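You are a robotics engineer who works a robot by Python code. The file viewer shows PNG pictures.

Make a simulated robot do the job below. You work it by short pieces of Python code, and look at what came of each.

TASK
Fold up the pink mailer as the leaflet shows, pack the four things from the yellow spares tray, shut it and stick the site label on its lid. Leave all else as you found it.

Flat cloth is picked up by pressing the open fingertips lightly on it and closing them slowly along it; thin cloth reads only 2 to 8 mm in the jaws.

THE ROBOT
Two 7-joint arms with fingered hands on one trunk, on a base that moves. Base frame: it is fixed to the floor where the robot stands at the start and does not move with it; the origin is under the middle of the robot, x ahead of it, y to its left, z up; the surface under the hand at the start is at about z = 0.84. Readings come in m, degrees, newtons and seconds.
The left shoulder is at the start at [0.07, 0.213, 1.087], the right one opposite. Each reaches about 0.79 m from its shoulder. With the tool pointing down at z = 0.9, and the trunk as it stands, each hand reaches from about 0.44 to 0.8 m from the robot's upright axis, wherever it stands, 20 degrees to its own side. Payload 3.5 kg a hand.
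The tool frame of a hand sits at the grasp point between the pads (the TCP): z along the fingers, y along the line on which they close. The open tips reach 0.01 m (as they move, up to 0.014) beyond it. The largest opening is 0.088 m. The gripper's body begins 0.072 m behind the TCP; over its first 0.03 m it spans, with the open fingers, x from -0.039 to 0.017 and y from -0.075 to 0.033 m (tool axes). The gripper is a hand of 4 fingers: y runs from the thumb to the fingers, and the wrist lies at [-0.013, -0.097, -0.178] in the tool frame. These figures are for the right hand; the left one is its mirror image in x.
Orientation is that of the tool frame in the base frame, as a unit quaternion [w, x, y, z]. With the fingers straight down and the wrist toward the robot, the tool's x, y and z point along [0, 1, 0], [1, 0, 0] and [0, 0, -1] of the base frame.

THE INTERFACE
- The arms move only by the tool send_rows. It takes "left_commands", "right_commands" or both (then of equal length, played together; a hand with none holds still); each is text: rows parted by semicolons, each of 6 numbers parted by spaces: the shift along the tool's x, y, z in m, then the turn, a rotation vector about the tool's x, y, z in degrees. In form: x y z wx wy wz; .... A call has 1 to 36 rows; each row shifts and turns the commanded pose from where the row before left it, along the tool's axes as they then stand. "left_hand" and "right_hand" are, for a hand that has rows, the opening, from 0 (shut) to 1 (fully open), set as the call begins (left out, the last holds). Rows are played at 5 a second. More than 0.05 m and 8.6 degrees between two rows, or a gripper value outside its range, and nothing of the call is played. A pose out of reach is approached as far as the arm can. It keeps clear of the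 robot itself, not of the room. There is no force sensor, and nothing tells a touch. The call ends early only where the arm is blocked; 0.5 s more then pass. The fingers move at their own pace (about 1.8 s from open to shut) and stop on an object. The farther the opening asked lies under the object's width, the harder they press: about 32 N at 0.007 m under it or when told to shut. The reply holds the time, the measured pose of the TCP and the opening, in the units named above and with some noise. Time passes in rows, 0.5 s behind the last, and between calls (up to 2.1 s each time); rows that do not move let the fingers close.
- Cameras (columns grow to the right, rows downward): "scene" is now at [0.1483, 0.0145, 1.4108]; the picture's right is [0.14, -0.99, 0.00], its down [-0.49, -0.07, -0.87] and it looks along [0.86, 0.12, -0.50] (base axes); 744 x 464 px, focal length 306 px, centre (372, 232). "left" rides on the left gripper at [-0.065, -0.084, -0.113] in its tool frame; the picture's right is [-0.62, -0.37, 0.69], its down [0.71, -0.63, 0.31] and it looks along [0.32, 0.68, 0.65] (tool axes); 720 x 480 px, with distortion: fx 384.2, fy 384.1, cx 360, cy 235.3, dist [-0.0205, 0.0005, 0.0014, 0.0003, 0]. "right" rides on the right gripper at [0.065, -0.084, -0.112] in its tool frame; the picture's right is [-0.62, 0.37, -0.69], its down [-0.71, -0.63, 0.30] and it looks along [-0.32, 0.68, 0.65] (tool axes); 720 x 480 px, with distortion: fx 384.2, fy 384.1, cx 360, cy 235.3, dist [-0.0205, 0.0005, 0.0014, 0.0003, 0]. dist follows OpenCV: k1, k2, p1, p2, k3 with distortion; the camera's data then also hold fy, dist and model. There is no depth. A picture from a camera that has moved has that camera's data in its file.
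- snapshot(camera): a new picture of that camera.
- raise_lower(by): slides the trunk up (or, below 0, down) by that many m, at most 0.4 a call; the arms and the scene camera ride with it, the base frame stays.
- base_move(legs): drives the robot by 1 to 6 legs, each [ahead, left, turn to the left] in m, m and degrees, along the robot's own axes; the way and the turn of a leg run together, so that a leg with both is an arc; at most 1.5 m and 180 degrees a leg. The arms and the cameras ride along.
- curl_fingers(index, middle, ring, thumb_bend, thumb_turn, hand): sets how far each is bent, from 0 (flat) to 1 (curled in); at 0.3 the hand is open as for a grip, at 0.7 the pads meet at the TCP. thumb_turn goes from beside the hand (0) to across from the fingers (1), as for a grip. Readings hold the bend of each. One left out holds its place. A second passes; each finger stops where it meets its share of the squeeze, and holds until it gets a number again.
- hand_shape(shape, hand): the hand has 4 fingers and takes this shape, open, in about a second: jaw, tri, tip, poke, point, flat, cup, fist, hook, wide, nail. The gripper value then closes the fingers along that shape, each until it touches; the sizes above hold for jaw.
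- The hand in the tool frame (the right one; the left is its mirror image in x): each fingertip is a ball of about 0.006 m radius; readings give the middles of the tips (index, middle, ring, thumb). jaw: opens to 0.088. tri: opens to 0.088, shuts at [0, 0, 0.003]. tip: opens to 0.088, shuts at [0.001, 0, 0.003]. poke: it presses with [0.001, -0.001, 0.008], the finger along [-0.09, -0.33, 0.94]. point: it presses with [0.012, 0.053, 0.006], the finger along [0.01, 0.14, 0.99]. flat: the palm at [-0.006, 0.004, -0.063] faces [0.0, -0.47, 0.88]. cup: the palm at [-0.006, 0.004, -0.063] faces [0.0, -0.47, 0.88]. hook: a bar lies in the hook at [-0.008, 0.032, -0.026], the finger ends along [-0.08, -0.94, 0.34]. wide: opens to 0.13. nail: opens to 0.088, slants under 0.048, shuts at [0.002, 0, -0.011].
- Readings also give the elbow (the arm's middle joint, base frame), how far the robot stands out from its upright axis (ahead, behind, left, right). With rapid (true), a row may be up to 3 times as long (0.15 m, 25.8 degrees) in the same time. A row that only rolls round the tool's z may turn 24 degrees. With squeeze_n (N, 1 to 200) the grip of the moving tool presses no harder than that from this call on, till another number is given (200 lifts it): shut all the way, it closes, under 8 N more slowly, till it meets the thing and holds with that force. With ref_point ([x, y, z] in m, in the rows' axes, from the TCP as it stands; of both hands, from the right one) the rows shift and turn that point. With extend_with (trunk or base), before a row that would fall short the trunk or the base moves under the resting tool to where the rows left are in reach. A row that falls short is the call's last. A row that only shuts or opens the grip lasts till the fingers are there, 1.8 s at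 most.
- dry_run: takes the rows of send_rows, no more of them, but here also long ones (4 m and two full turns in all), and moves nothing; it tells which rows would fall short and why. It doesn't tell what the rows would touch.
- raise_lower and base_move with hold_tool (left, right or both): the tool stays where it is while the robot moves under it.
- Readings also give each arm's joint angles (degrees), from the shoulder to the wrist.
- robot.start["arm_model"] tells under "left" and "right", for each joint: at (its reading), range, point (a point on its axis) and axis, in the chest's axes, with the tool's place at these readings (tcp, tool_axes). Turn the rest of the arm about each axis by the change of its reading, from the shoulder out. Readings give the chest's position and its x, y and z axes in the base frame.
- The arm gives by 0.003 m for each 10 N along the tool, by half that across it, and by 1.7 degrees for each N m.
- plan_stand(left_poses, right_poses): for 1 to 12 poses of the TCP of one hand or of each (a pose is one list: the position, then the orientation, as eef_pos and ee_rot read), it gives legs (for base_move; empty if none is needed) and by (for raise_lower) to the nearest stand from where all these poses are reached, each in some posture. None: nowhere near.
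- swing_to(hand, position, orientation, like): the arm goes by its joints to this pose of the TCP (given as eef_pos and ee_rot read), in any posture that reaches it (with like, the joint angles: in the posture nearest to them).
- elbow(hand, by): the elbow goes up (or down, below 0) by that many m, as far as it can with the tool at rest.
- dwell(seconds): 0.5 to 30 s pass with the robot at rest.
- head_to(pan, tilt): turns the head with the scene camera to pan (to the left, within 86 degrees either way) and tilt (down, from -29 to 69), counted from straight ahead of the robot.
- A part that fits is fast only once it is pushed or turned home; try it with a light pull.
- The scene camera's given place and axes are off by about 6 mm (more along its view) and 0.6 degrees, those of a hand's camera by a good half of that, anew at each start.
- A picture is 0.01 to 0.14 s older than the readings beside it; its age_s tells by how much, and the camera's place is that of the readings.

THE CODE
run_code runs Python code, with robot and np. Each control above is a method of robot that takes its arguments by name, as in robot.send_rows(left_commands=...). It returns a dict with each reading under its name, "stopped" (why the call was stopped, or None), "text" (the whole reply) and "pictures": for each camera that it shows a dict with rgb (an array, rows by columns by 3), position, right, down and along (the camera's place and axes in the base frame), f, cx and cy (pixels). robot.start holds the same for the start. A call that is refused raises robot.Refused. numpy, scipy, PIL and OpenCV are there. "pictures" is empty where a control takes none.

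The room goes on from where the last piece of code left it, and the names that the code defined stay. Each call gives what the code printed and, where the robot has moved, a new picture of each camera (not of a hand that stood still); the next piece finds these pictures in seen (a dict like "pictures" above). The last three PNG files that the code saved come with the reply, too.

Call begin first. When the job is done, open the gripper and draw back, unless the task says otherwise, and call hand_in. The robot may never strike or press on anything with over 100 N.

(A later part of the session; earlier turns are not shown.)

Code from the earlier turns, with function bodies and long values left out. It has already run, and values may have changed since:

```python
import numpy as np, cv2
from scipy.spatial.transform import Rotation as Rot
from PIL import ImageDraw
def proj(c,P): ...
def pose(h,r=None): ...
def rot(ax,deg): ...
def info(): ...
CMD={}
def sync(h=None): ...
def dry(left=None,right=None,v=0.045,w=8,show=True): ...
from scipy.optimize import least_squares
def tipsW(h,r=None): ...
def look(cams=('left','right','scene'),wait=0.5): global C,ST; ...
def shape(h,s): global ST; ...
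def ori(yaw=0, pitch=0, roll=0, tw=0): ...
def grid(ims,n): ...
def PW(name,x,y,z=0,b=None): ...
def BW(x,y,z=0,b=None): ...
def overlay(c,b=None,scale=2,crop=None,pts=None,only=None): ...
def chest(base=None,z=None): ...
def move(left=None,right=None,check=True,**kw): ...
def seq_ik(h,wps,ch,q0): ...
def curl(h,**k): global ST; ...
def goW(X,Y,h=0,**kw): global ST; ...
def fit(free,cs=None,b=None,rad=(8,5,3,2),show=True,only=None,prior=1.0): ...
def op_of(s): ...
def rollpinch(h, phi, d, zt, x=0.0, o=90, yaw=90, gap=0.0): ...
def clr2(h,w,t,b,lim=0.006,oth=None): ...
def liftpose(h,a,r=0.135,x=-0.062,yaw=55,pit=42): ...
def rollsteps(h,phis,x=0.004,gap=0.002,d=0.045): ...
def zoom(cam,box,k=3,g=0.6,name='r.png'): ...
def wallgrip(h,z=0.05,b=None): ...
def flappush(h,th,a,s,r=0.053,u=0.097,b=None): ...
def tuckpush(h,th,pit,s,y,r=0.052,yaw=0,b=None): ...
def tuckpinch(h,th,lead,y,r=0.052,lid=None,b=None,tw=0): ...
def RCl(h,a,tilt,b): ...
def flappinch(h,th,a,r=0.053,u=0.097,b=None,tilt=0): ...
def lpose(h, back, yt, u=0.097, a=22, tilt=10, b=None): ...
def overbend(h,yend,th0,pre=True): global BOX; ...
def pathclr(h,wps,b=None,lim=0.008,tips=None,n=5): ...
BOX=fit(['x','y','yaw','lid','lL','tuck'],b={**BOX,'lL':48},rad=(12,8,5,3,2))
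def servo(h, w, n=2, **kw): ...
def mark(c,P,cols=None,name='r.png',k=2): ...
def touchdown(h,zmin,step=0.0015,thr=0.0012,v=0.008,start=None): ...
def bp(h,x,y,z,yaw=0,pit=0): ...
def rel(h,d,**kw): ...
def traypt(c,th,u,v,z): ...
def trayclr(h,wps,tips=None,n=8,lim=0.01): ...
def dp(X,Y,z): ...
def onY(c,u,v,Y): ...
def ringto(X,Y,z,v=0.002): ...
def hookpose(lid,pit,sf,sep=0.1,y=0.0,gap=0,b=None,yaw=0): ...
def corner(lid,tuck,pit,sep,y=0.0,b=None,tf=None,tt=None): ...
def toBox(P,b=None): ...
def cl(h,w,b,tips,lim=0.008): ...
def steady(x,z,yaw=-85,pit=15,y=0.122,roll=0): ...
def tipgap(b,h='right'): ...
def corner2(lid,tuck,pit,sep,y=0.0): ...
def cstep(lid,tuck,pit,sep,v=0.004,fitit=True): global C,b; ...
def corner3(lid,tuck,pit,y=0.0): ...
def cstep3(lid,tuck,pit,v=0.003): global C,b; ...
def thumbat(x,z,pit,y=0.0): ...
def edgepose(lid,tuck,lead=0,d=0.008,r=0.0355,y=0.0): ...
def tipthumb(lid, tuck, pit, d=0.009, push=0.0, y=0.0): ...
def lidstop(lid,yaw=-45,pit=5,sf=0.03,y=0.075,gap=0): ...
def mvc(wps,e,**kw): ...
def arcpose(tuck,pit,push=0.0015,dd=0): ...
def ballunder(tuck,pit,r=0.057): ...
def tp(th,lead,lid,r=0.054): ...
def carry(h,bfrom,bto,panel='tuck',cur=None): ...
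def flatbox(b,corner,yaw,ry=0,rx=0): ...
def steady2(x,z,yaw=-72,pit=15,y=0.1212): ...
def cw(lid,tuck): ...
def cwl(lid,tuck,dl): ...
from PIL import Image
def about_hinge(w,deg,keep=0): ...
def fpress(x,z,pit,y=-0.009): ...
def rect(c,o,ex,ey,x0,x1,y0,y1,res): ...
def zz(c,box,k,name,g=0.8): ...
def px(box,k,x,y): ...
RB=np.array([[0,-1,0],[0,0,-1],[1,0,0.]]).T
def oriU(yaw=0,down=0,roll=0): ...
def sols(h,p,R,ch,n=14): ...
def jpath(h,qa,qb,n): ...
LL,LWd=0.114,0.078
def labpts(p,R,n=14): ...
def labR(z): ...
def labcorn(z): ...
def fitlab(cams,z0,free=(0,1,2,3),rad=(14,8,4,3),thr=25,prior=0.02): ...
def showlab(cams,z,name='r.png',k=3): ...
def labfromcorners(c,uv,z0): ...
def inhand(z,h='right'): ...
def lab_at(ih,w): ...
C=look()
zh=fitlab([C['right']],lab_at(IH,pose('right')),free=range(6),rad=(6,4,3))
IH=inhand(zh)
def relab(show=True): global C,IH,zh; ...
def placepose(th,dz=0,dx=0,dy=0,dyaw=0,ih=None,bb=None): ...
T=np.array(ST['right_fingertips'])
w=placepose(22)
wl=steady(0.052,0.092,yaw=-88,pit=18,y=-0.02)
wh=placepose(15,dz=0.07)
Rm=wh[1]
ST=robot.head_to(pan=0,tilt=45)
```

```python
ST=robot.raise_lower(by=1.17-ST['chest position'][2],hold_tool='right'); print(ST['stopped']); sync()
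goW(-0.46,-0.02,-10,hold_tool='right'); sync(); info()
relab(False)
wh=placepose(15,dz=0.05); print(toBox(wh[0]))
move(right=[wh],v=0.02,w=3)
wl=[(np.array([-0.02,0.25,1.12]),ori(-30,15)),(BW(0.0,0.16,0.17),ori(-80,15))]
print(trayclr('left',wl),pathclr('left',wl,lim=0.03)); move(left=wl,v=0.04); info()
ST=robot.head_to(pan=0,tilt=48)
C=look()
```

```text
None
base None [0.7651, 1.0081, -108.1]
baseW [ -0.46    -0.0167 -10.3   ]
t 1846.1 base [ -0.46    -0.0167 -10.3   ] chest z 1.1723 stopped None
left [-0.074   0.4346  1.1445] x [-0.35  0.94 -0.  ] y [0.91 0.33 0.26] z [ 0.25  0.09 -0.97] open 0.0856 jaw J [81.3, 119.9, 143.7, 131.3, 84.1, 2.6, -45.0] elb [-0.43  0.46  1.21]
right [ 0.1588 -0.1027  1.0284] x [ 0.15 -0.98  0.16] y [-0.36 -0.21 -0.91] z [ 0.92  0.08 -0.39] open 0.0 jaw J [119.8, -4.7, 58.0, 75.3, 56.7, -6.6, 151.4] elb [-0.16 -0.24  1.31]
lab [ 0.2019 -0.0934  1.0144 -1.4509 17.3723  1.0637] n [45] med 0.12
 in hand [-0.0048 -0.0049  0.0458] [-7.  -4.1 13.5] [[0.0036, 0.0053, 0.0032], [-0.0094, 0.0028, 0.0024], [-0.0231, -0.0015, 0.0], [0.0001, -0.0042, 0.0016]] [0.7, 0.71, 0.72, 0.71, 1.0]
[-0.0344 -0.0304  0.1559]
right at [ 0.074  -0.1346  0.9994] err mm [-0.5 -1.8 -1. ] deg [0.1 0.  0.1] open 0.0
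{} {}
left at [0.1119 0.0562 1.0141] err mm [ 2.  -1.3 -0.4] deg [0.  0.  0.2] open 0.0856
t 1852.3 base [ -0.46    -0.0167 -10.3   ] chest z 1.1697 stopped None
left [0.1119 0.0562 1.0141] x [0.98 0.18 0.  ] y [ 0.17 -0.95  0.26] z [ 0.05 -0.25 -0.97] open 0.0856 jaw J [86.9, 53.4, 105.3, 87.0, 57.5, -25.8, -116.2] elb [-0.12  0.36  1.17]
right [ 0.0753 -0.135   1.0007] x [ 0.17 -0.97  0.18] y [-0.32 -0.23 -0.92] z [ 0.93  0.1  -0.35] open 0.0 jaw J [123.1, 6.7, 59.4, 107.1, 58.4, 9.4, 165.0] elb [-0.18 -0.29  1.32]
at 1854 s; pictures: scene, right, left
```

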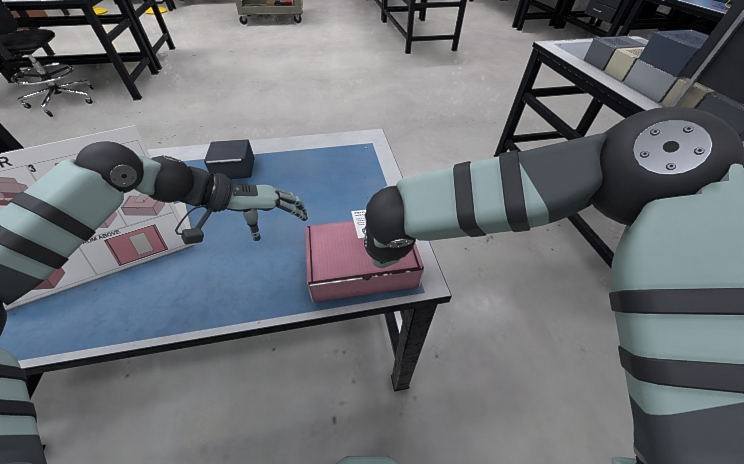

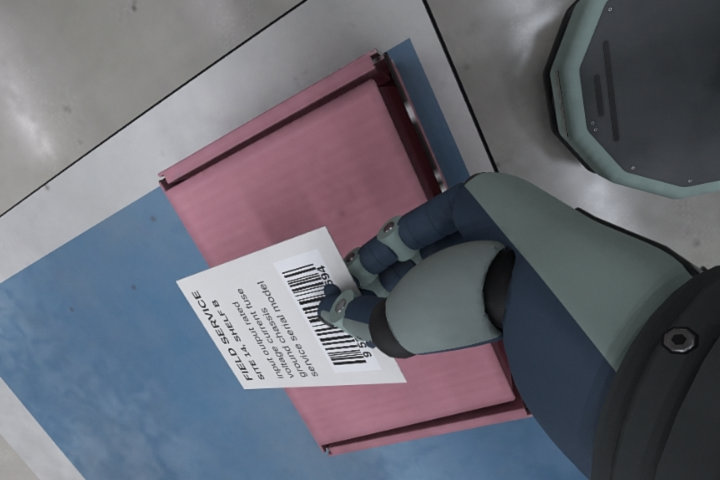

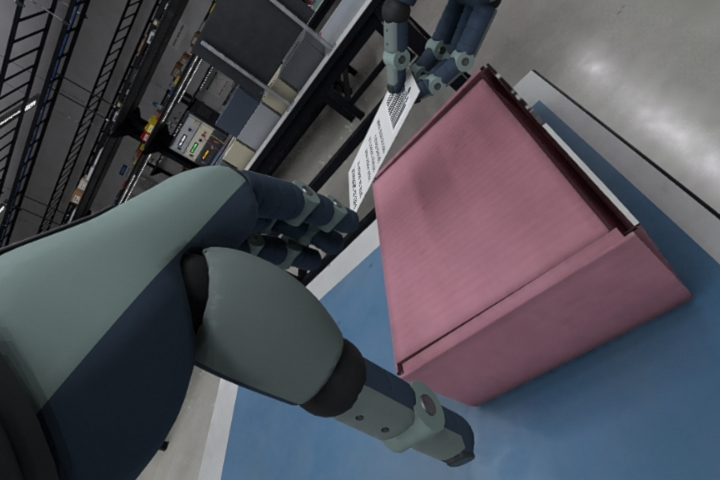

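```python
relab(False)
bR=fit(['x','y','z','yaw'],cs=[C['right']],b=BOX,rad=(6,4,3,2)); bL=fit(['x','y','z','yaw'],cs=[C['left']],b=BOX,rad=(6,4,3,2)); bS=fit(['x','y','yaw'],cs=[C['scene']],b=BOX,rad=(6,4,3,2))
ims=[]
for c,bb in((C['right'],bR),(C['left'],bL)):
    im=overlay(c,bb,2); d=ImageDraw.Draw(im); q=[tuple((v+0.5)*2) for v in proj(c,labcorn(zh))]; d.line(q+q[:1],fill=(255,255,0)); ims.append(im)
ims[0].crop((280,60,1140,960)).save('r.png'); ims[1].crop((600,60,1440,860)).save('l.png')
```

```text
lab [ 0.1166 -0.1257  0.9868 -0.2455 15.2606 -0.2086] n [46] med 0.05
 in hand [-0.0032 -0.002   0.0448] [-6.9 -3.9 13.3] [[0.0036, 0.0053, 0.0032], [-0.0094, 0.0028, 0.0024], [-0.0239, -0.0004, 0.0006], [0.0001, -0.0042, 0.0016]] [0.7, 0.71, 0.72, 0.71, 1.0]
fit {'x': 0.1033, 'y': -0.1046, 'z': 0.8489, 'yaw': 0.7} n [312] med 1.25
fit {'x': 0.1077, 'y': -0.1014, 'z': 0.8462, 'yaw': -0.8} n [539] med 0.83
fit {'x': 0.1095, 'y': -0.1016, 'yaw': -0.0} n [335] med 0.48
at 1854 s; pictures: scene, r.png, l.png
```

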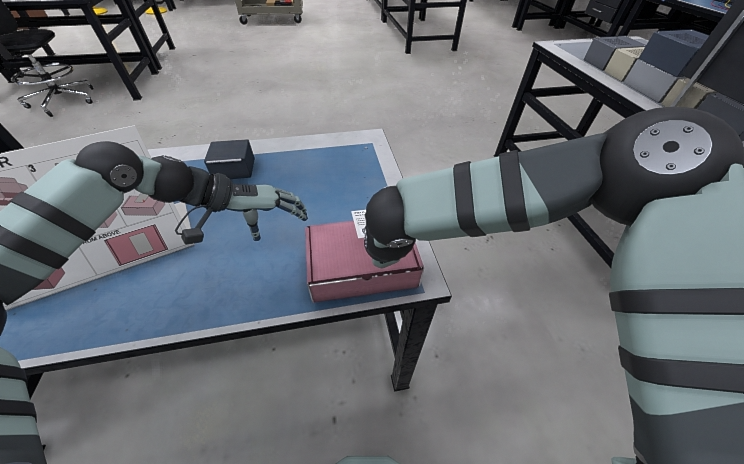

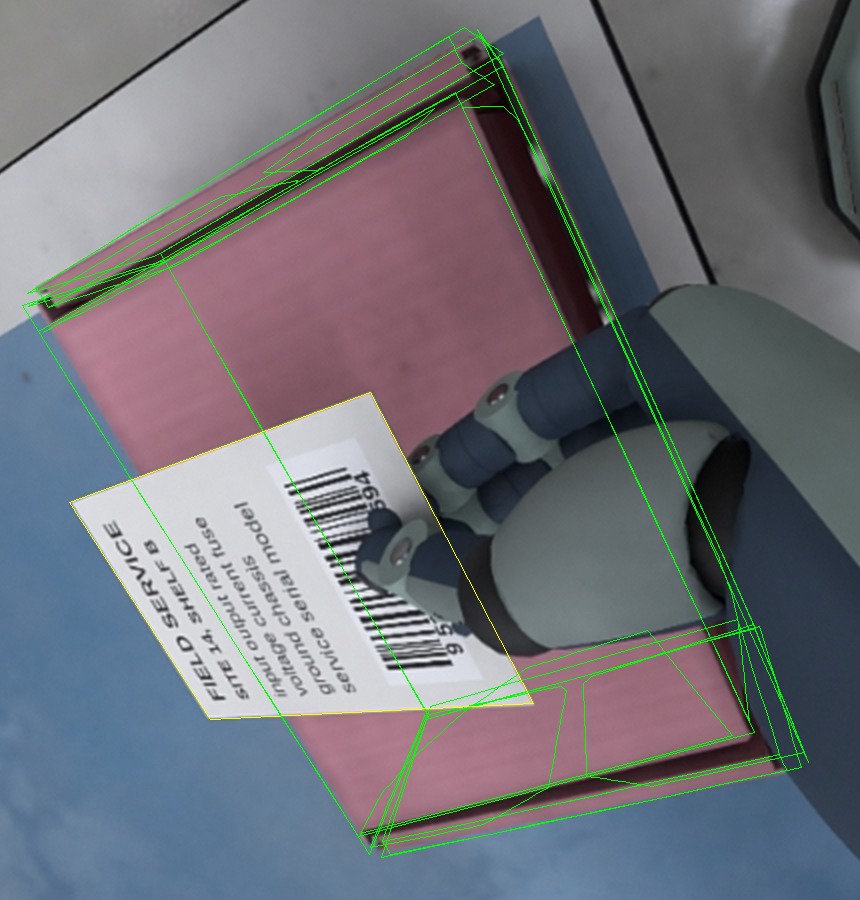

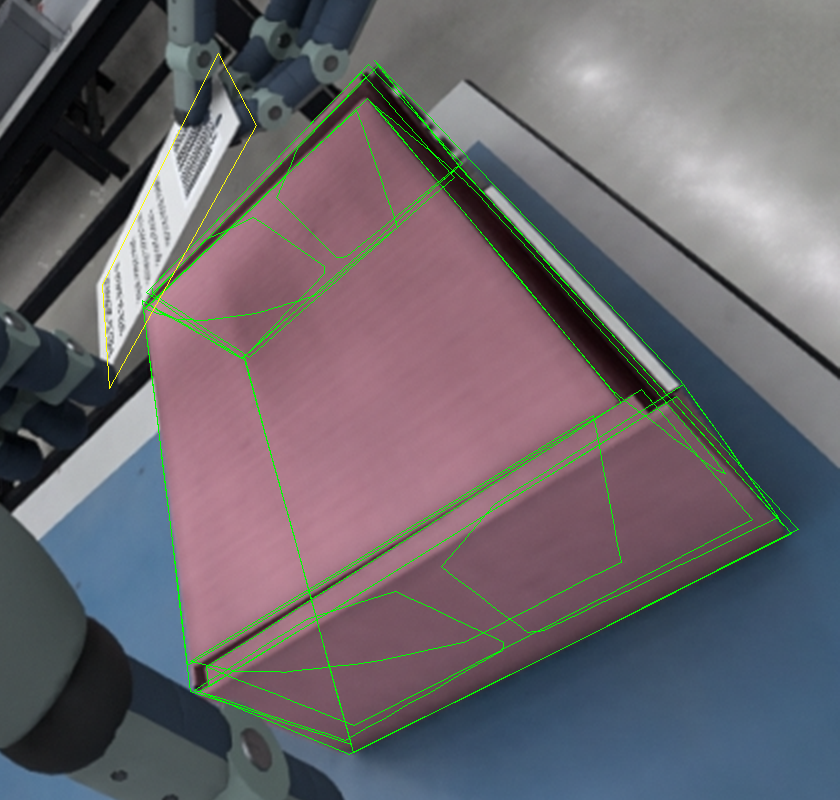

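```python
LL,LWd=0.110,0.075
zh=lab_at(IH,pose('right')); cp=C['right']['position']; zh[:3]=cp+(zh[:3]-cp)*0.965; IH=inhand(zh)
zh=fitlab([C['right']],zh,free=range(6),rad=(6,4,3)); IH=inhand(zh); print(IH[0])
zL=fitlab([C['left']],zh,free=(0,1,2),rad=(10,6,4,3),thr=20)
ims=[zz(C['right'],(x-30,y-30,x+30,y+30),7,None,0.7) for x,y in((165,190),(372,80),(325,446),(515,401))]+[zz(C['left'],(x-30,y-30,x+30,y+30),7,None,0.7) for x,y in((374,183),(484,80),(398,366),(610,231))]
grid(ims,4).save('r.png'); showlab([C['left']],zh,'l.png',k=5)
```

```text
lab [ 0.1123 -0.1281  0.9926 -0.1632 15.3988 -0.1463] n [46] med 0.05
[-0.0005 -0.0053  0.0385]
lab [ 0.1176 -0.1251  0.9907 -0.1632 15.3988 -0.1463] n [40] med 0.21
at 1854 s; pictures: r.png, l.png
```

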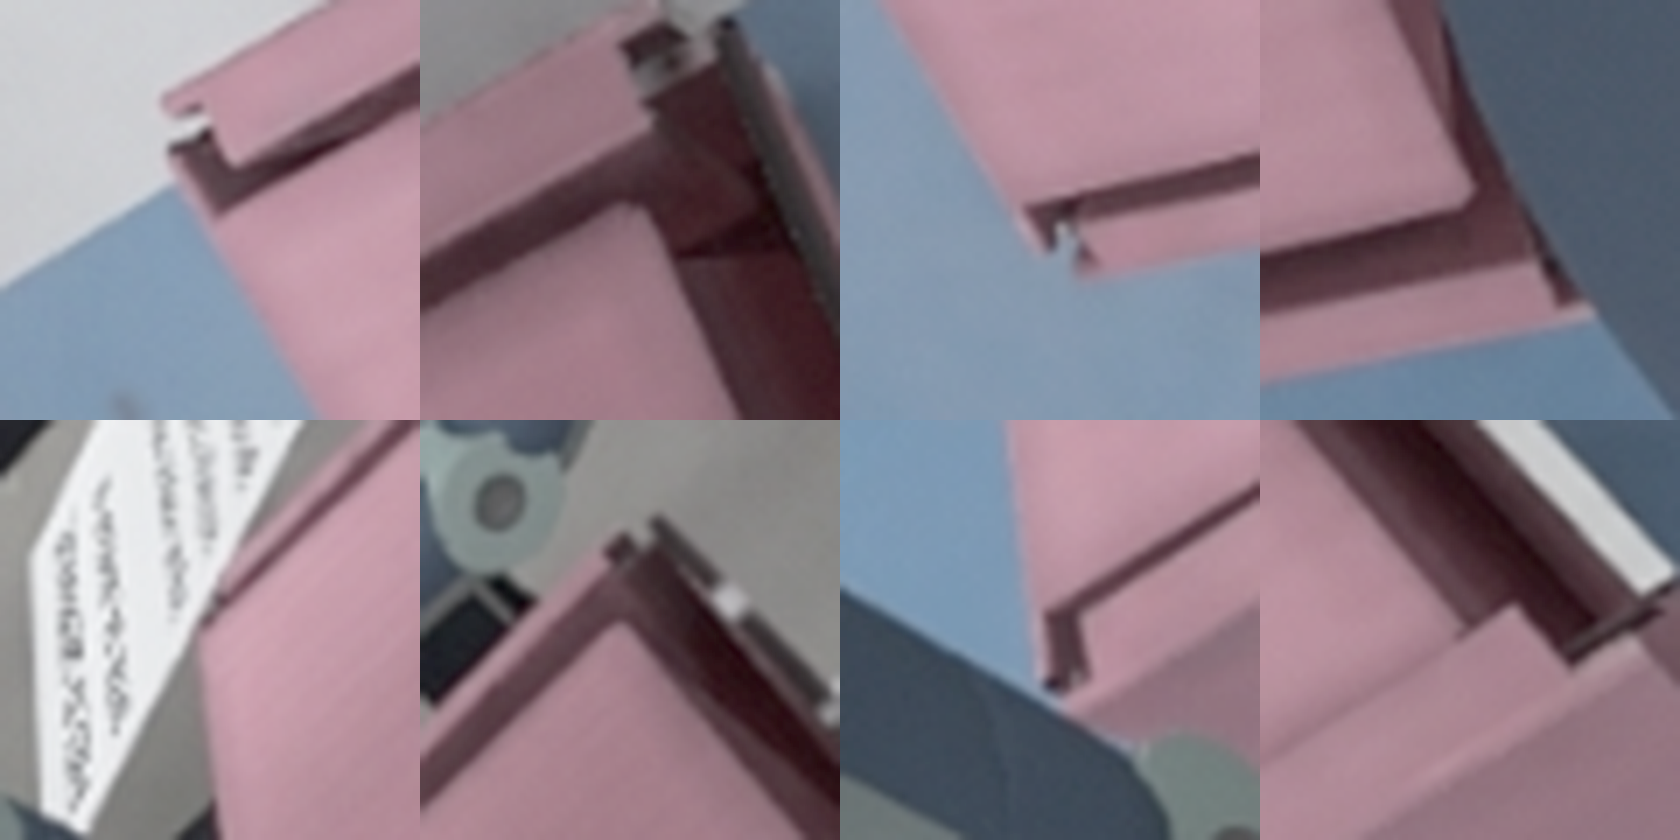

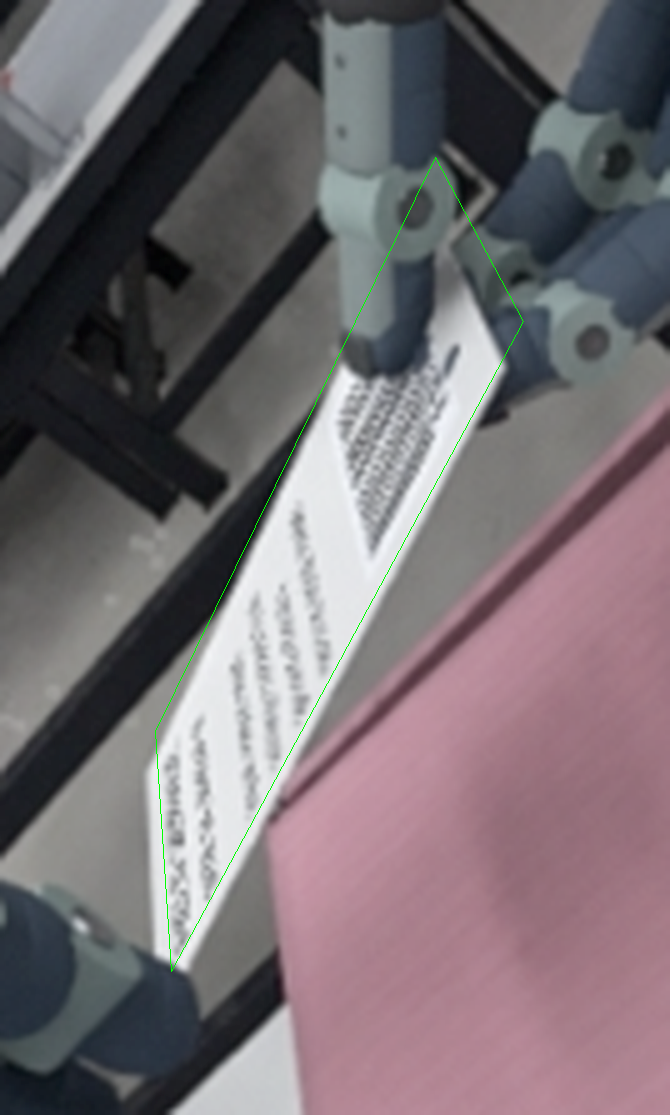

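```python
def lidcorn(bb): return np.array([PW('lid',x,y,-0.001,bb) for x,y in((0.1555,-0.112),(0.313,-0.112),(0.1555,0.112),(0.313,0.112))])
uv=np.array([(165.7,190.7),(372.3,79.0),(321.4,445.7),(515,399.6)])-0.4
def lidfrom(c,uv,idx=(0,1,2,3),free=('x','y','z','yaw'),b0=None):
    b0=b0 or BOX
    f=lambda v:(proj(c,lidcorn({**b0,**dict(zip(free,v))})[list(idx)])-uv).ravel()
    s=least_squares(f,[b0[k] for k in free],x_scale=[0.001 if k in'xyz' else 0.5 for k in free]); print(dict(zip(free,s.x.round(4).tolist())),s.fun.round(1)); return {**b0,**dict(zip(free,s.x))}
bR=lidfrom(C['right'],uv); bR6=lidfrom(C['right'],uv,free=('x','y','z','yaw','rx','ry'))
print('R',toBox(labcorn(zh),bR).round(4)); print('R6',toBox(labcorn(zh),bR6).round(4)); print('L',toBox(labcorn(zL),bL).round(4))
```

```text
{'x': 0.104, 'y': -0.1021, 'z': 0.843, 'yaw': -0.2486} [-1.4  3.1  2.4 -0.2 -3.  -0.1  1.  -2.8]
{'x': 0.1026, 'y': -0.1018, 'z': 0.8432, 'yaw': -0.0061, 'rx': 0.6602, 'ry': 1.4314} [ 0.8  2.3  0.3 -0.8 -2.9 -1.1  1.4 -0.4]
R [[-0.0447  0.0115  0.1641]
 [-0.0445 -0.0635  0.1643]
 [ 0.0615 -0.0633  0.1351]
 [ 0.0613  0.0117  0.1349]]
R6 [[-0.0473  0.0132  0.1627]
 [-0.0475 -0.0618  0.1637]
 [ 0.0593 -0.0624  0.1372]
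 [ 0.0594  0.0126  0.1361]]
L [[-0.0432  0.0133  0.159 ]
 [-0.0423 -0.0617  0.1592]
 [ 0.0638 -0.0604  0.13  ]
 [ 0.0628  0.0145  0.1298]]
at 1854 s; pictures: none, as the robot has not moved
```

```python
rel('right',[0,0.0045,-0.041],v=0.012)
def meas():
    global C,zh,IH,zL,bL
    C=look(); zh=fitlab([C['right']],lab_at(IH,pose('right')),free=range(6),rad=(8,4,3)); IH=inhand(zh)
    z0=zh.copy(); z0[:3]+=dL; zL=fitlab([C['left']],z0,free=(0,1,2),rad=(8,5,3),thr=20)
    print('R',toBox(labcorn(zh),bR).round(4).tolist()); print('L',toBox(labcorn(zL),bL).round(4).tolist()); print(ST['right_joint angles'])
    ims=[]
    for c,z_,bb,box in((C['right'],zh,bR,(90,80,560,480)),(C['left'],zL,bL,(300,40,700,400))):
        im=zz(c,box,2,None); d=ImageDraw.Draw(im)
        for P,col in((labcorn(z_),(255,255,0)),(np.array([PW('lid',0.23425+sx*LL/2,-0.02+sy*LWd/2,-0.0018,bb) for sx,sy in((1,1),(1,-1),(-1,-1),(-1,1))]),(0,255,0))):
            q=[tuple((v-box[:2]+0.5)*2) for v in proj(c,P)]; d.line(q+q[:1],fill=col)
        ims.append(im)
    o=Image.new('RGB',(1740,800)); o.paste(ims[0],(0,0)); o.paste(ims[1],(940,0)); o.save('r.png')
dL=zL[:3]-zh[:3]
meas()
```

```text
left at [0.1116 0.0579 1.0154] err mm [1.7 0.4 0.9] deg [-0.2 -0.1  0.2] open 0.0856
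right at [ 0.0734 -0.1278  0.9599] err mm [-1.1  0.5  0.5] deg [-0. -0.  0.] open 0.0
lab [ 0.1136 -0.1229  0.9514 -0.5716 15.0957 -0.6714] n [46] med 0.05
lab [ 0.1171 -0.1178  0.9504 -0.5716 15.0957 -0.6714] n [43] med 0.22
R [[-0.0433, 0.0171, 0.1223], [-0.0435, -0.0579, 0.1232], [0.0627, -0.0585, 0.0945], [0.0629, 0.0165, 0.0937]]
L [[-0.0438, 0.0209, 0.118], [-0.0432, -0.0541, 0.1189], [0.063, -0.0536, 0.0902], [0.0624, 0.0214, 0.0894]]
[117.9, 4.0, 56.7, 105.5, 56.3, 14.5, 166.0]
at 1856 s; pictures: scene, right, r.png
```

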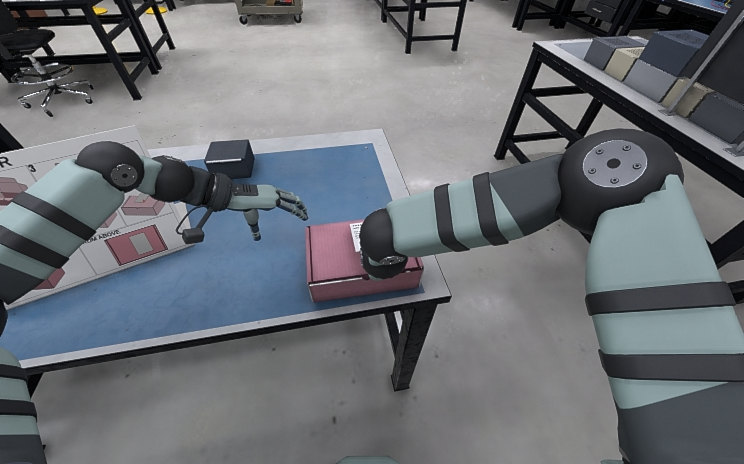

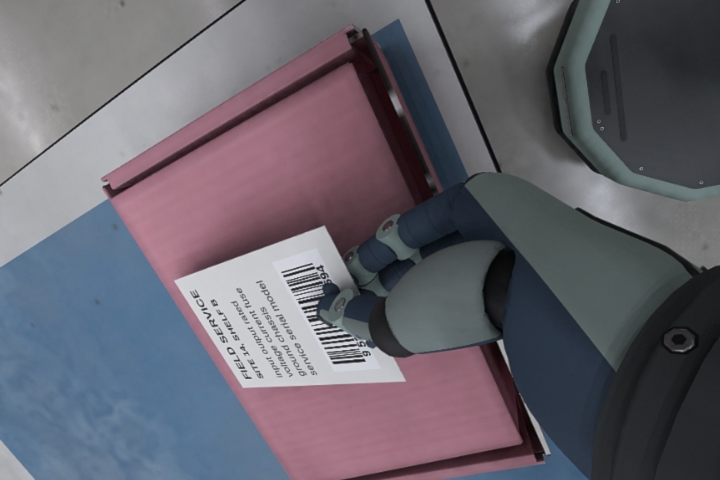

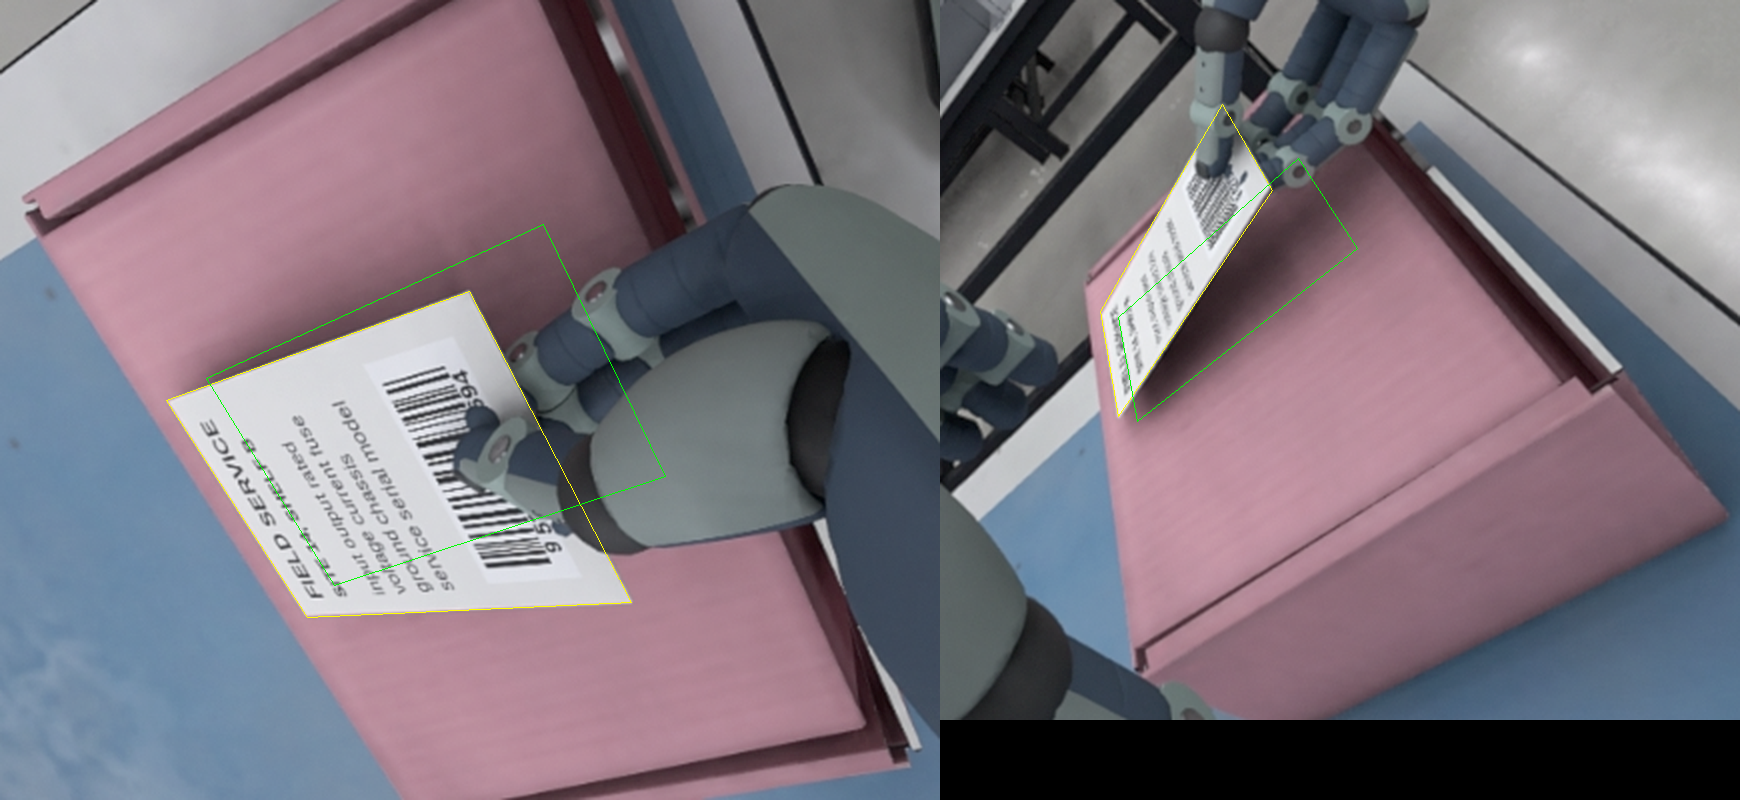

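```python
shape('left','poke'); print(ST['left_fingertips'],ST['left_opening'])
def pk(x,y,z,yaw=-75,pit=20):
    T=np.array(ST['left_fingertips'][0]); R=rot('z',bL['yaw'])@ori(yaw,pit); return (BW(x,y,z,bL)-R@T,R)
for yaw,pit in((-75,20),(-65,25),(-85,25)):
    wl=[pk(0.04,0.05,0.14,yaw,pit),pk(0.051,-0.02,0.115,yaw,pit),pk(0.051,-0.02,0.088,yaw,pit)]
    print(yaw,pit,pathclr('left',wl,lim=0.03),dry(left=wl,show=False)['text'][:150].split('\n')[0],seq_ik('left',wl[1:],chest(),ST['left_joint angles']))
```

```text
[[-0.0011, 0.0021, 0.0033], [0.0077, -0.0033, -0.0343], [0.021, -0.0047, -0.0427], [-0.0105, 0.0017, -0.0328]] 0.0003
-75 20 {'f0/lid': 6} every row is in reach [(array([  81.,   25.,  102.,   66.,   43.,  -15., -114.]), np.float64(0.0)), (array([  78.,   25.,  101.,   64.,   41.,  -15., -116.]), np.float64(0.0))]
-65 25 {'f0/lid': 6} every row is in reach [(array([  74.,   31.,  107.,   78.,   35.,   -1., -107.]), np.float64(0.0)), (array([  72.,   30.,  106.,   77.,   32.,   -1., -110.]), np.float64(0.0))]
-85 25 {'f0/lid': 6, 'thumb/lid': 30} every row is in reach [(array([  82.,   22.,   99.,   54.,   42.,  -32., -123.]), np.float64(0.0)), (array([  80.,   21.,   97.,   52.,   40.,  -33., -125.]), np.float64(0.0))]
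at 1858 s; pictures: scene, left
```

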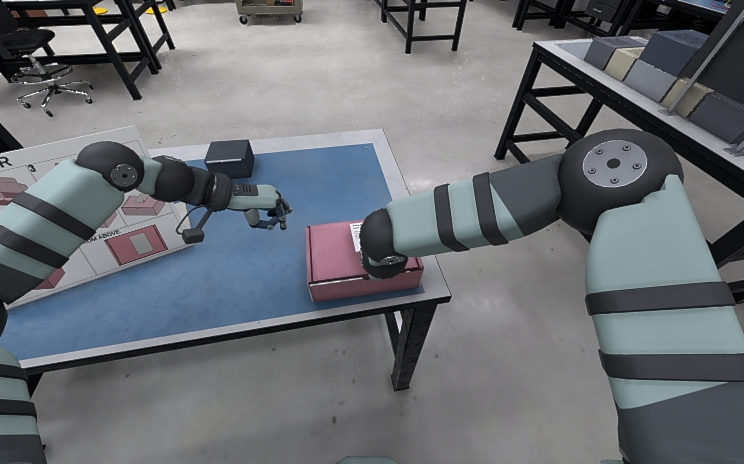

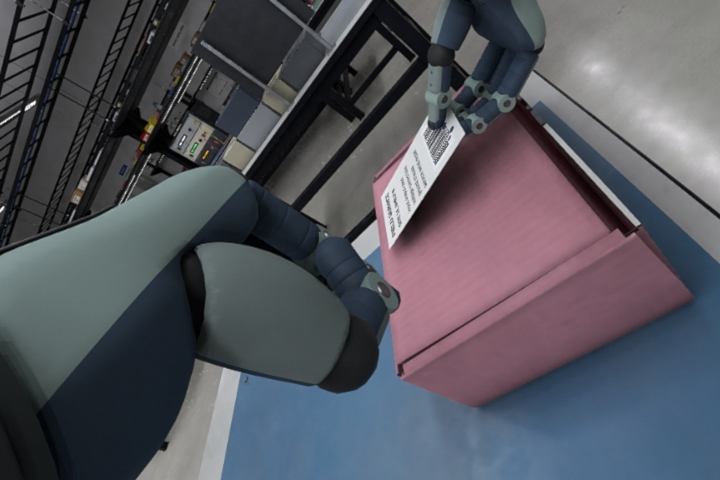

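```python
rel('right',[-0.0005,-0.001,-0.009],v=0.005,quiet=True); meas()
rel('right',[0,0,-0.003],v=0.003,quiet=True); meas()
```

```text
lab [ 0.1117 -0.1225  0.9434 -0.6885 15.2683 -0.8227] n [46] med 0.02
lab [ 0.1157 -0.1177  0.943  -0.6885 15.2683 -0.8227] n [44] med 0.26
R [[-0.0452, 0.0176, 0.1143], [-0.0455, -0.0574, 0.1154], [0.0607, -0.0582, 0.0864], [0.061, 0.0168, 0.0854]]
L [[-0.045, 0.0212, 0.1107], [-0.0445, -0.0538, 0.1118], [0.0616, -0.0535, 0.0828], [0.0611, 0.0215, 0.0818]]
[116.9, 3.8, 56.0, 105.5, 55.8, 15.6, 166.0]
lab [ 0.112  -0.124   0.9398 -0.841  14.316  -0.7413] n [46] med 0.03
lab [ 0.1159 -0.1181  0.9397 -0.841  14.316  -0.7413] n [45] med 0.24
R [[-0.0449, 0.0162, 0.1099], [-0.0454, -0.0588, 0.1109], [0.0612, -0.0599, 0.0837], [0.0617, 0.0151, 0.0827]]
L [[-0.0449, 0.0209, 0.1066], [-0.0447, -0.0541, 0.1075], [0.0619, -0.0541, 0.0803], [0.0616, 0.0209, 0.0794]]
[116.4, 3.7, 55.7, 105.3, 55.6, 16.0, 166.0]
at 1860 s; pictures: scene, right, r.png
```

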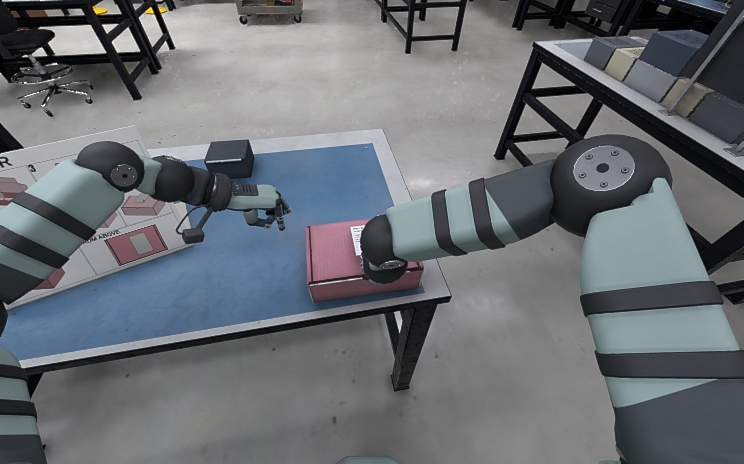

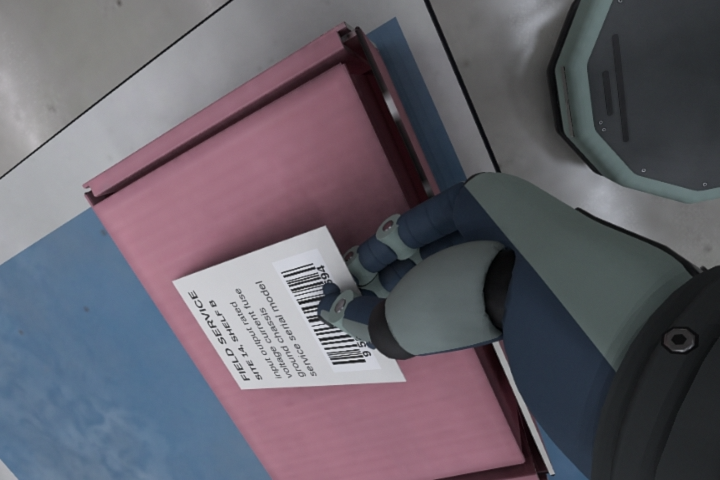

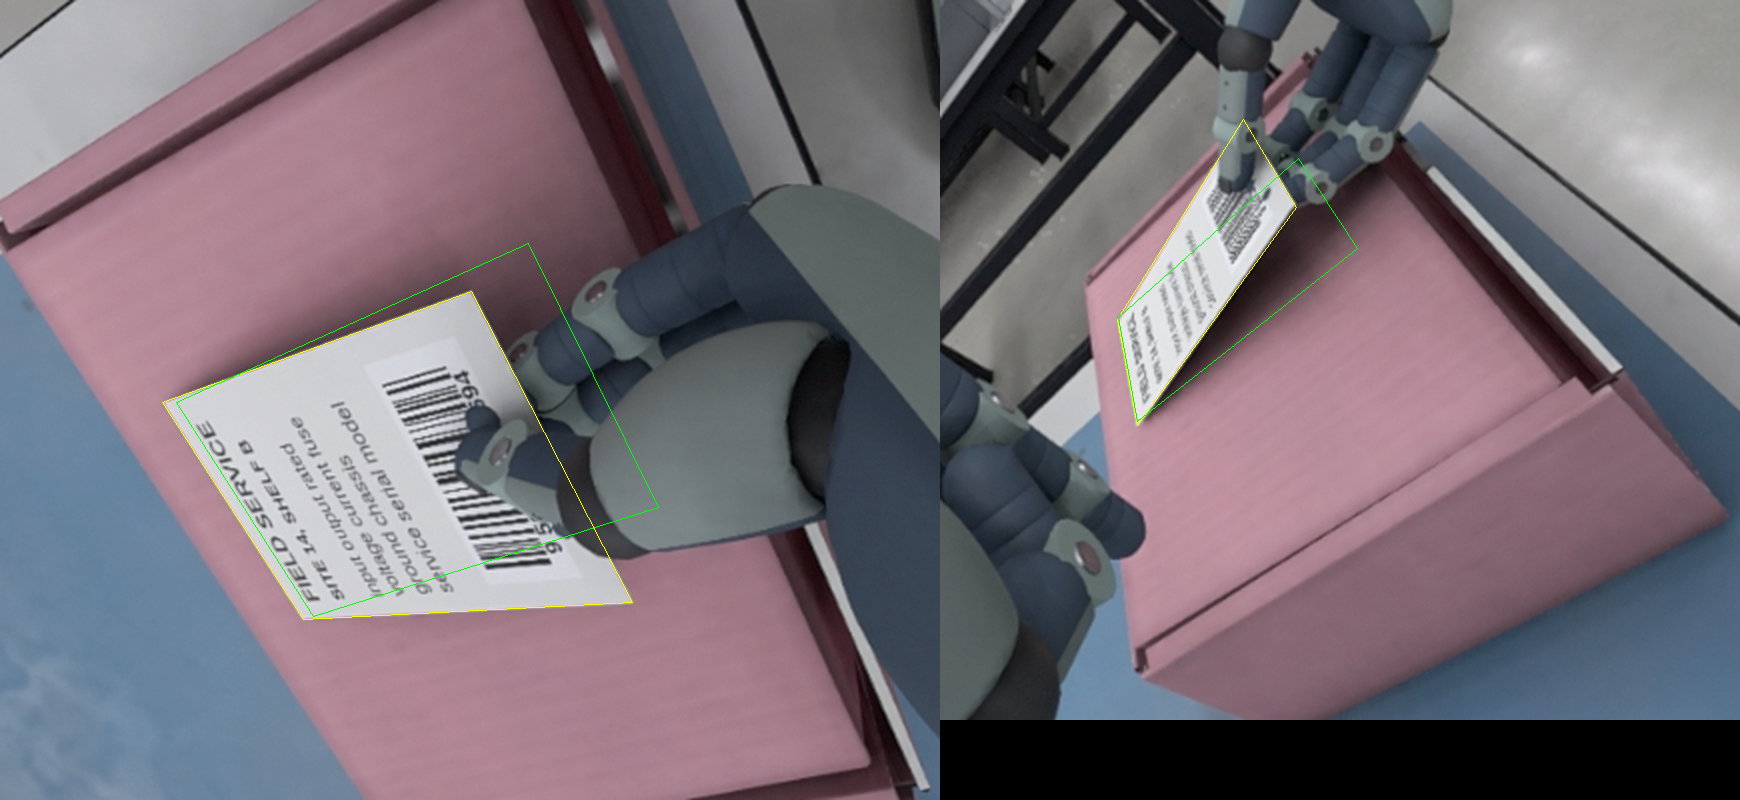

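```python
rel('right',[0,0,-0.002],v=0.003,quiet=True); meas()
move(left=[pk(0.04,0.05,0.15,-70,22),pk(0.049,-0.02,0.11,-70,22)],v=0.025)
C=look(); zh=fitlab([C['right']],lab_at(IH,pose('right')),free=range(6),rad=(6,4,3))
bL2=fit(['x','y','z','yaw'],cs=[C['left']],b=bL,rad=(5,3,2))
print(toBox(tipsW('left')[0],bL).round(4))
mark(C['left'],[tipsW('left')[0]]+list(labcorn(zL)),name=None,k=2).crop((500,100,1300,900)).save('l.png')
```

```text
lab [ 0.1131 -0.1228  0.9385 -0.7757 12.8039 -0.6027] n [46] med 0.04
lab [ 0.1165 -0.1178  0.9385 -0.7757 12.8039 -0.6027] n [45] med 0.23
R [[-0.0441, 0.0173, 0.1073], [-0.0447, -0.0577, 0.108], [0.0626, -0.0587, 0.0836], [0.0631, 0.0163, 0.0829]]
L [[-0.0447, 0.0212, 0.104], [-0.0444, -0.0538, 0.1048], [0.0628, -0.0537, 0.0804], [0.0626, 0.0213, 0.0797]]
[116.1, 3.6, 55.5, 105.2, 55.4, 16.4, 166.0]
left at [ 0.1596 -0.1208  0.9591] err mm [ 2.1 -0.9  0.3] deg [-0.   0.2 -0.3] open 0.0003
lab [ 0.1132 -0.1226  0.9382  0.2615 12.4638 -0.0182] n [46] med 0.04
fit {'x': 0.1074, 'y': -0.1069, 'z': 0.8454, 'yaw': -0.9} n [116] med 0.75
[ 0.0512 -0.0208  0.1103]
at 1864 s; pictures: scene, left, r.png, l.png
```

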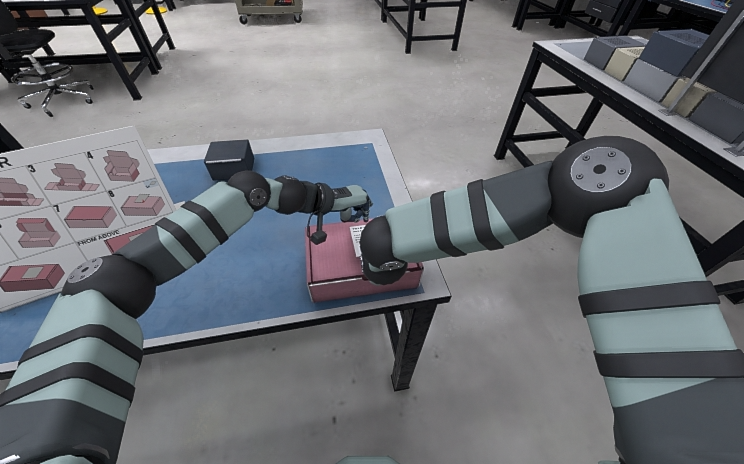

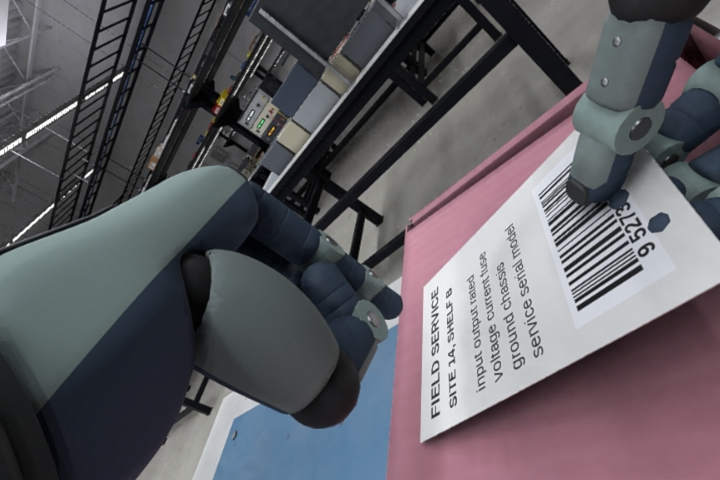

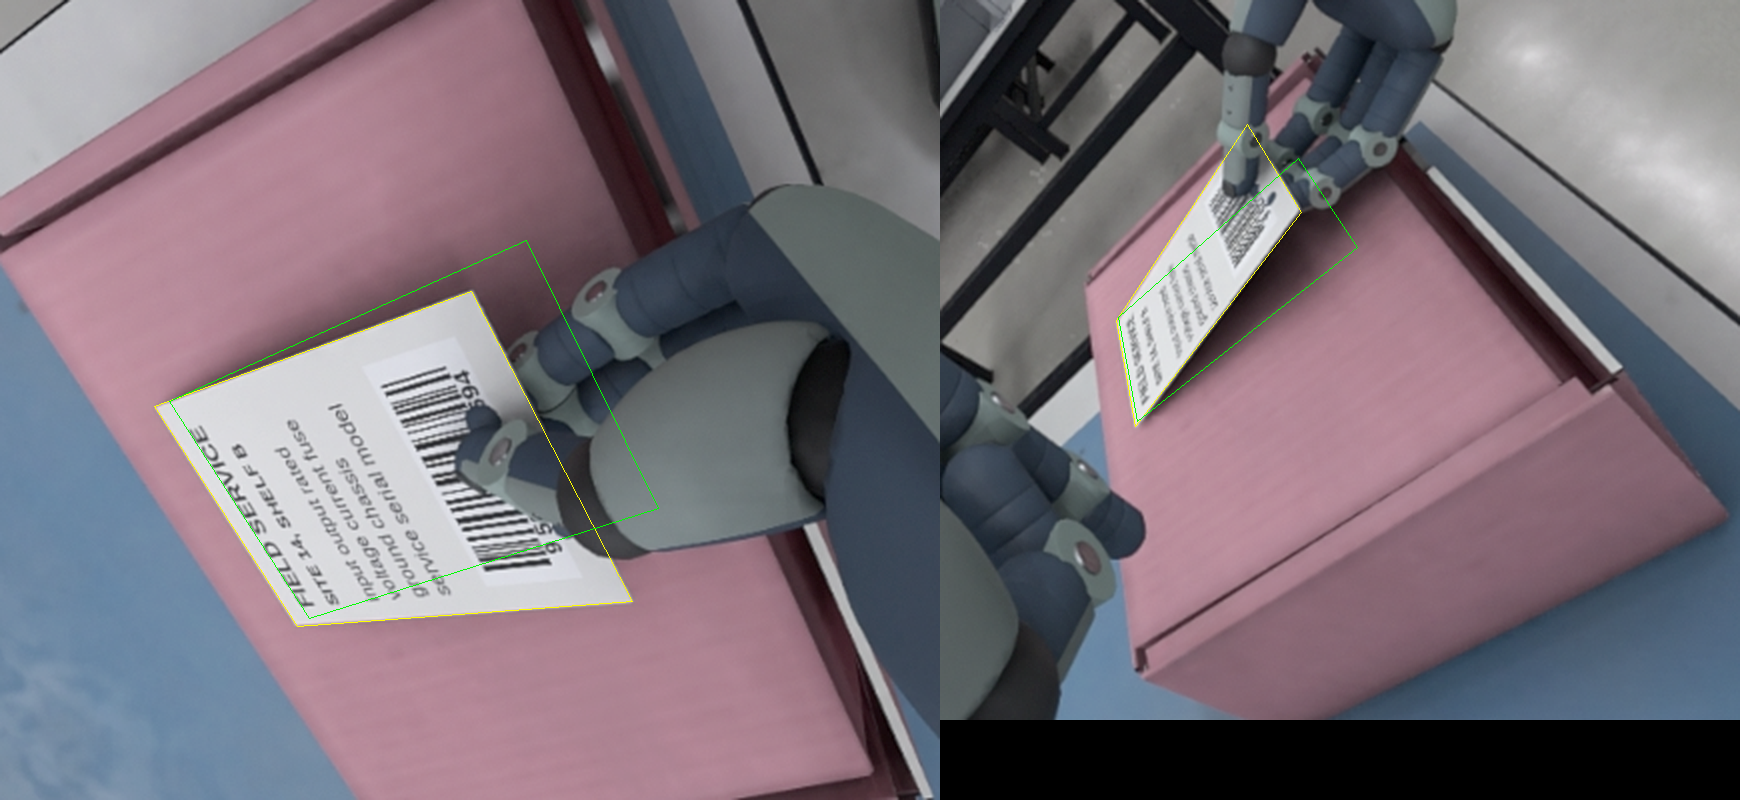

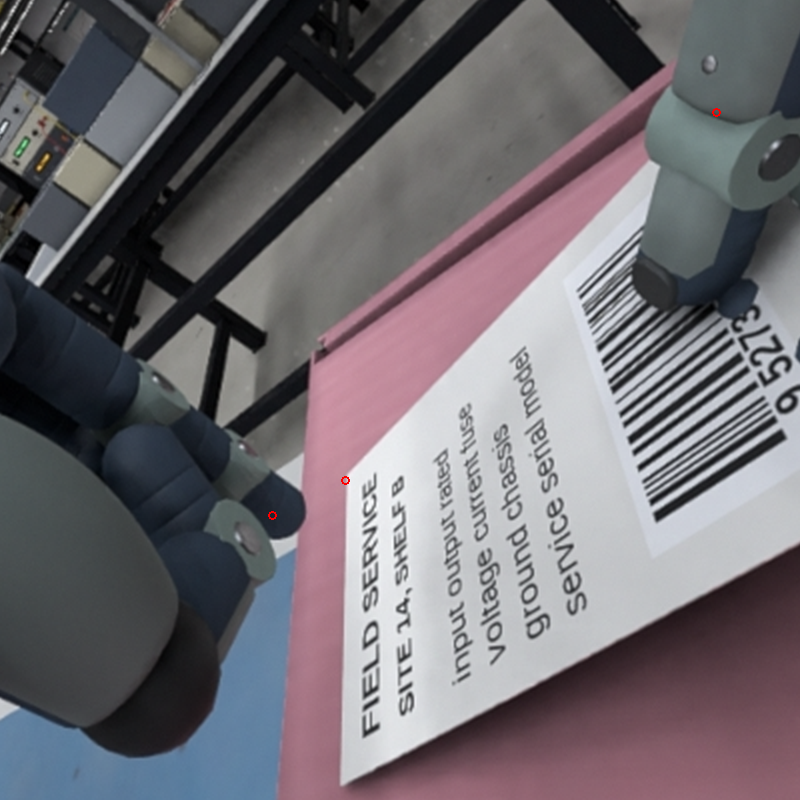

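```python
rel('left',[-0.001,0.002,-0.016],v=0.008,quiet=True); print(toBox(tipsW('left')[0],bL).round(4))
for i in range(4):
    rel('left',[0,0,-0.002],v=0.004,quiet=True,hold=1); t=toBox(tipsW('left')[0],bL); C=look(('left','right'),wait=0)
    z_=fitlab([C['left']],zL,free=(0,1,2,4),rad=(8,5,3),thr=20); q=(tipsW('left')[0]-z_[:3])@labR(z_)
    print(t.round(4),((pose('left')[0]-CMD['left'][0])*1000).round(1),'tip over label',q.round(4),ST['left_fingertips'][0])
    if q[2]<0.0052: break
```

```text
[ 0.0479 -0.0183  0.0936]
lab [ 0.116  -0.1203  0.9379 -0.7757 12.5836 -0.6027] n [33] med 0.37
[ 0.0493 -0.0191  0.0914] [ 1.3 -1.1 -0.6] tip over label [ 0.0398 -0.0004  0.0086] [-0.0018, 0.0006, 0.003]
lab [ 0.1153 -0.1171  0.9388 -0.7757 13.8197 -0.6027] n [28] med 0.04
[ 0.0484 -0.0203  0.0896] [ 0.4 -2.3 -0.4] tip over label [ 0.0401 -0.0048  0.0067] [-0.0018, 0.0006, 0.003]
lab [ 0.115  -0.1182  0.939  -0.7757 13.7355 -0.6027] n [25] med 0.01
[ 0.0483 -0.0201  0.0882] [ 0.3 -2.1  0.2] tip over label [ 0.0407 -0.0034  0.0052] [-0.0018, 0.0006, 0.003]
lab [ 0.1149 -0.118   0.9373 -0.7757 13.7491 -0.6027] n [20] med 0.04
[ 0.0499 -0.0197  0.0859] [ 1.9 -1.7 -0.1] tip over label [ 0.0424 -0.0033  0.0051] [-0.0018, 0.0006, 0.003]
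at 1868 s; pictures: scene, left
```

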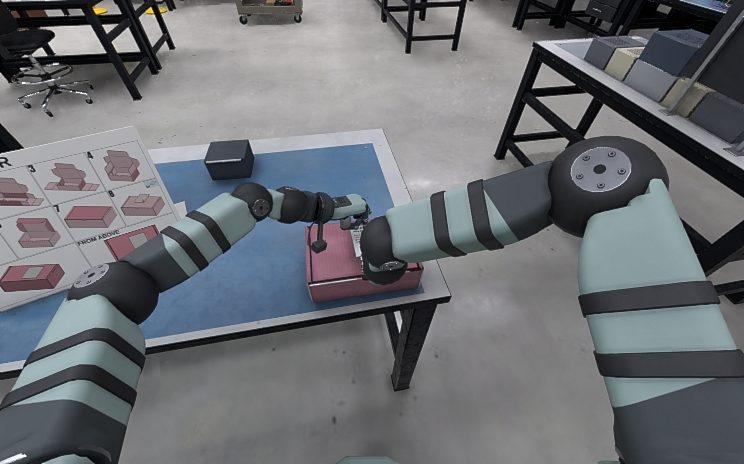

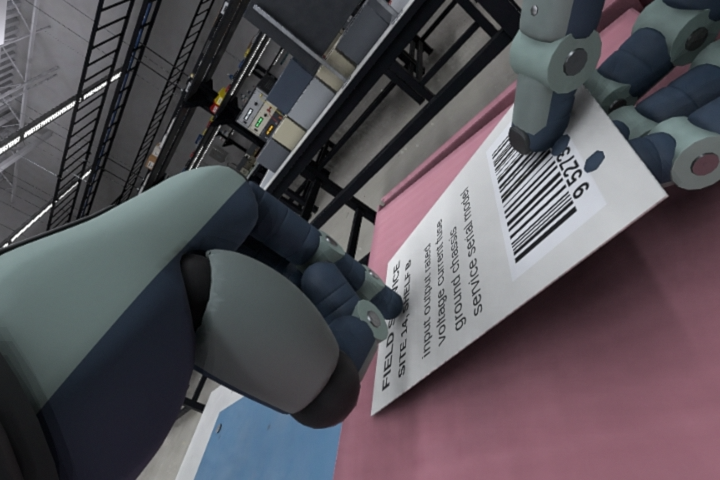

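```python
C=look(); zh=fitlab([C['right']],zh,free=range(6),rad=(6,4,3)); print(toBox(labcorn(zh),bR).round(4).tolist())
curl('right',thumb_bend=0.5)
C=look(); zh=fitlab([C['right']],zh,free=range(6),rad=(10,6,4,3)); print(toBox(labcorn(zh),bR).round(4).tolist()); print(toBox(tipsW('right'),bR).round(4))
showlab([C['right']],zh)
```

```text
lab [ 0.1126 -0.1225  0.9388  0.5496 12.6638  0.0936] n [31] med 0.03
[[-0.0455, 0.0165, 0.1079], [-0.0445, -0.0585, 0.1077], [0.0628, -0.057, 0.0836], [0.0618, 0.018, 0.0838]]
[[0.0053, 0.0056, 0.0028], [-0.0085, 0.0035, 0.002], [-0.0233, -0.0002, -0.0013], [-0.0037, -0.0291, 0.0031]] [0.7, 0.71, 0.72, 0.6, 1.0]
lab [ 0.1217 -0.1213  0.9272 -0.5661  9.859  -1.1611] n [29] med 0.04
[[-0.0364, 0.0188, 0.0929], [-0.0365, -0.0562, 0.0944], [0.0718, -0.0568, 0.0756], [0.072, 0.0182, 0.0741]]
[[-0.0286 -0.0336  0.0976]
 [-0.0312 -0.0199  0.0973]
 [-0.0357 -0.0051  0.0992]
 [-0.0188 -0.0168  0.1277]]
at 1871 s; pictures: scene, right, r.png
```

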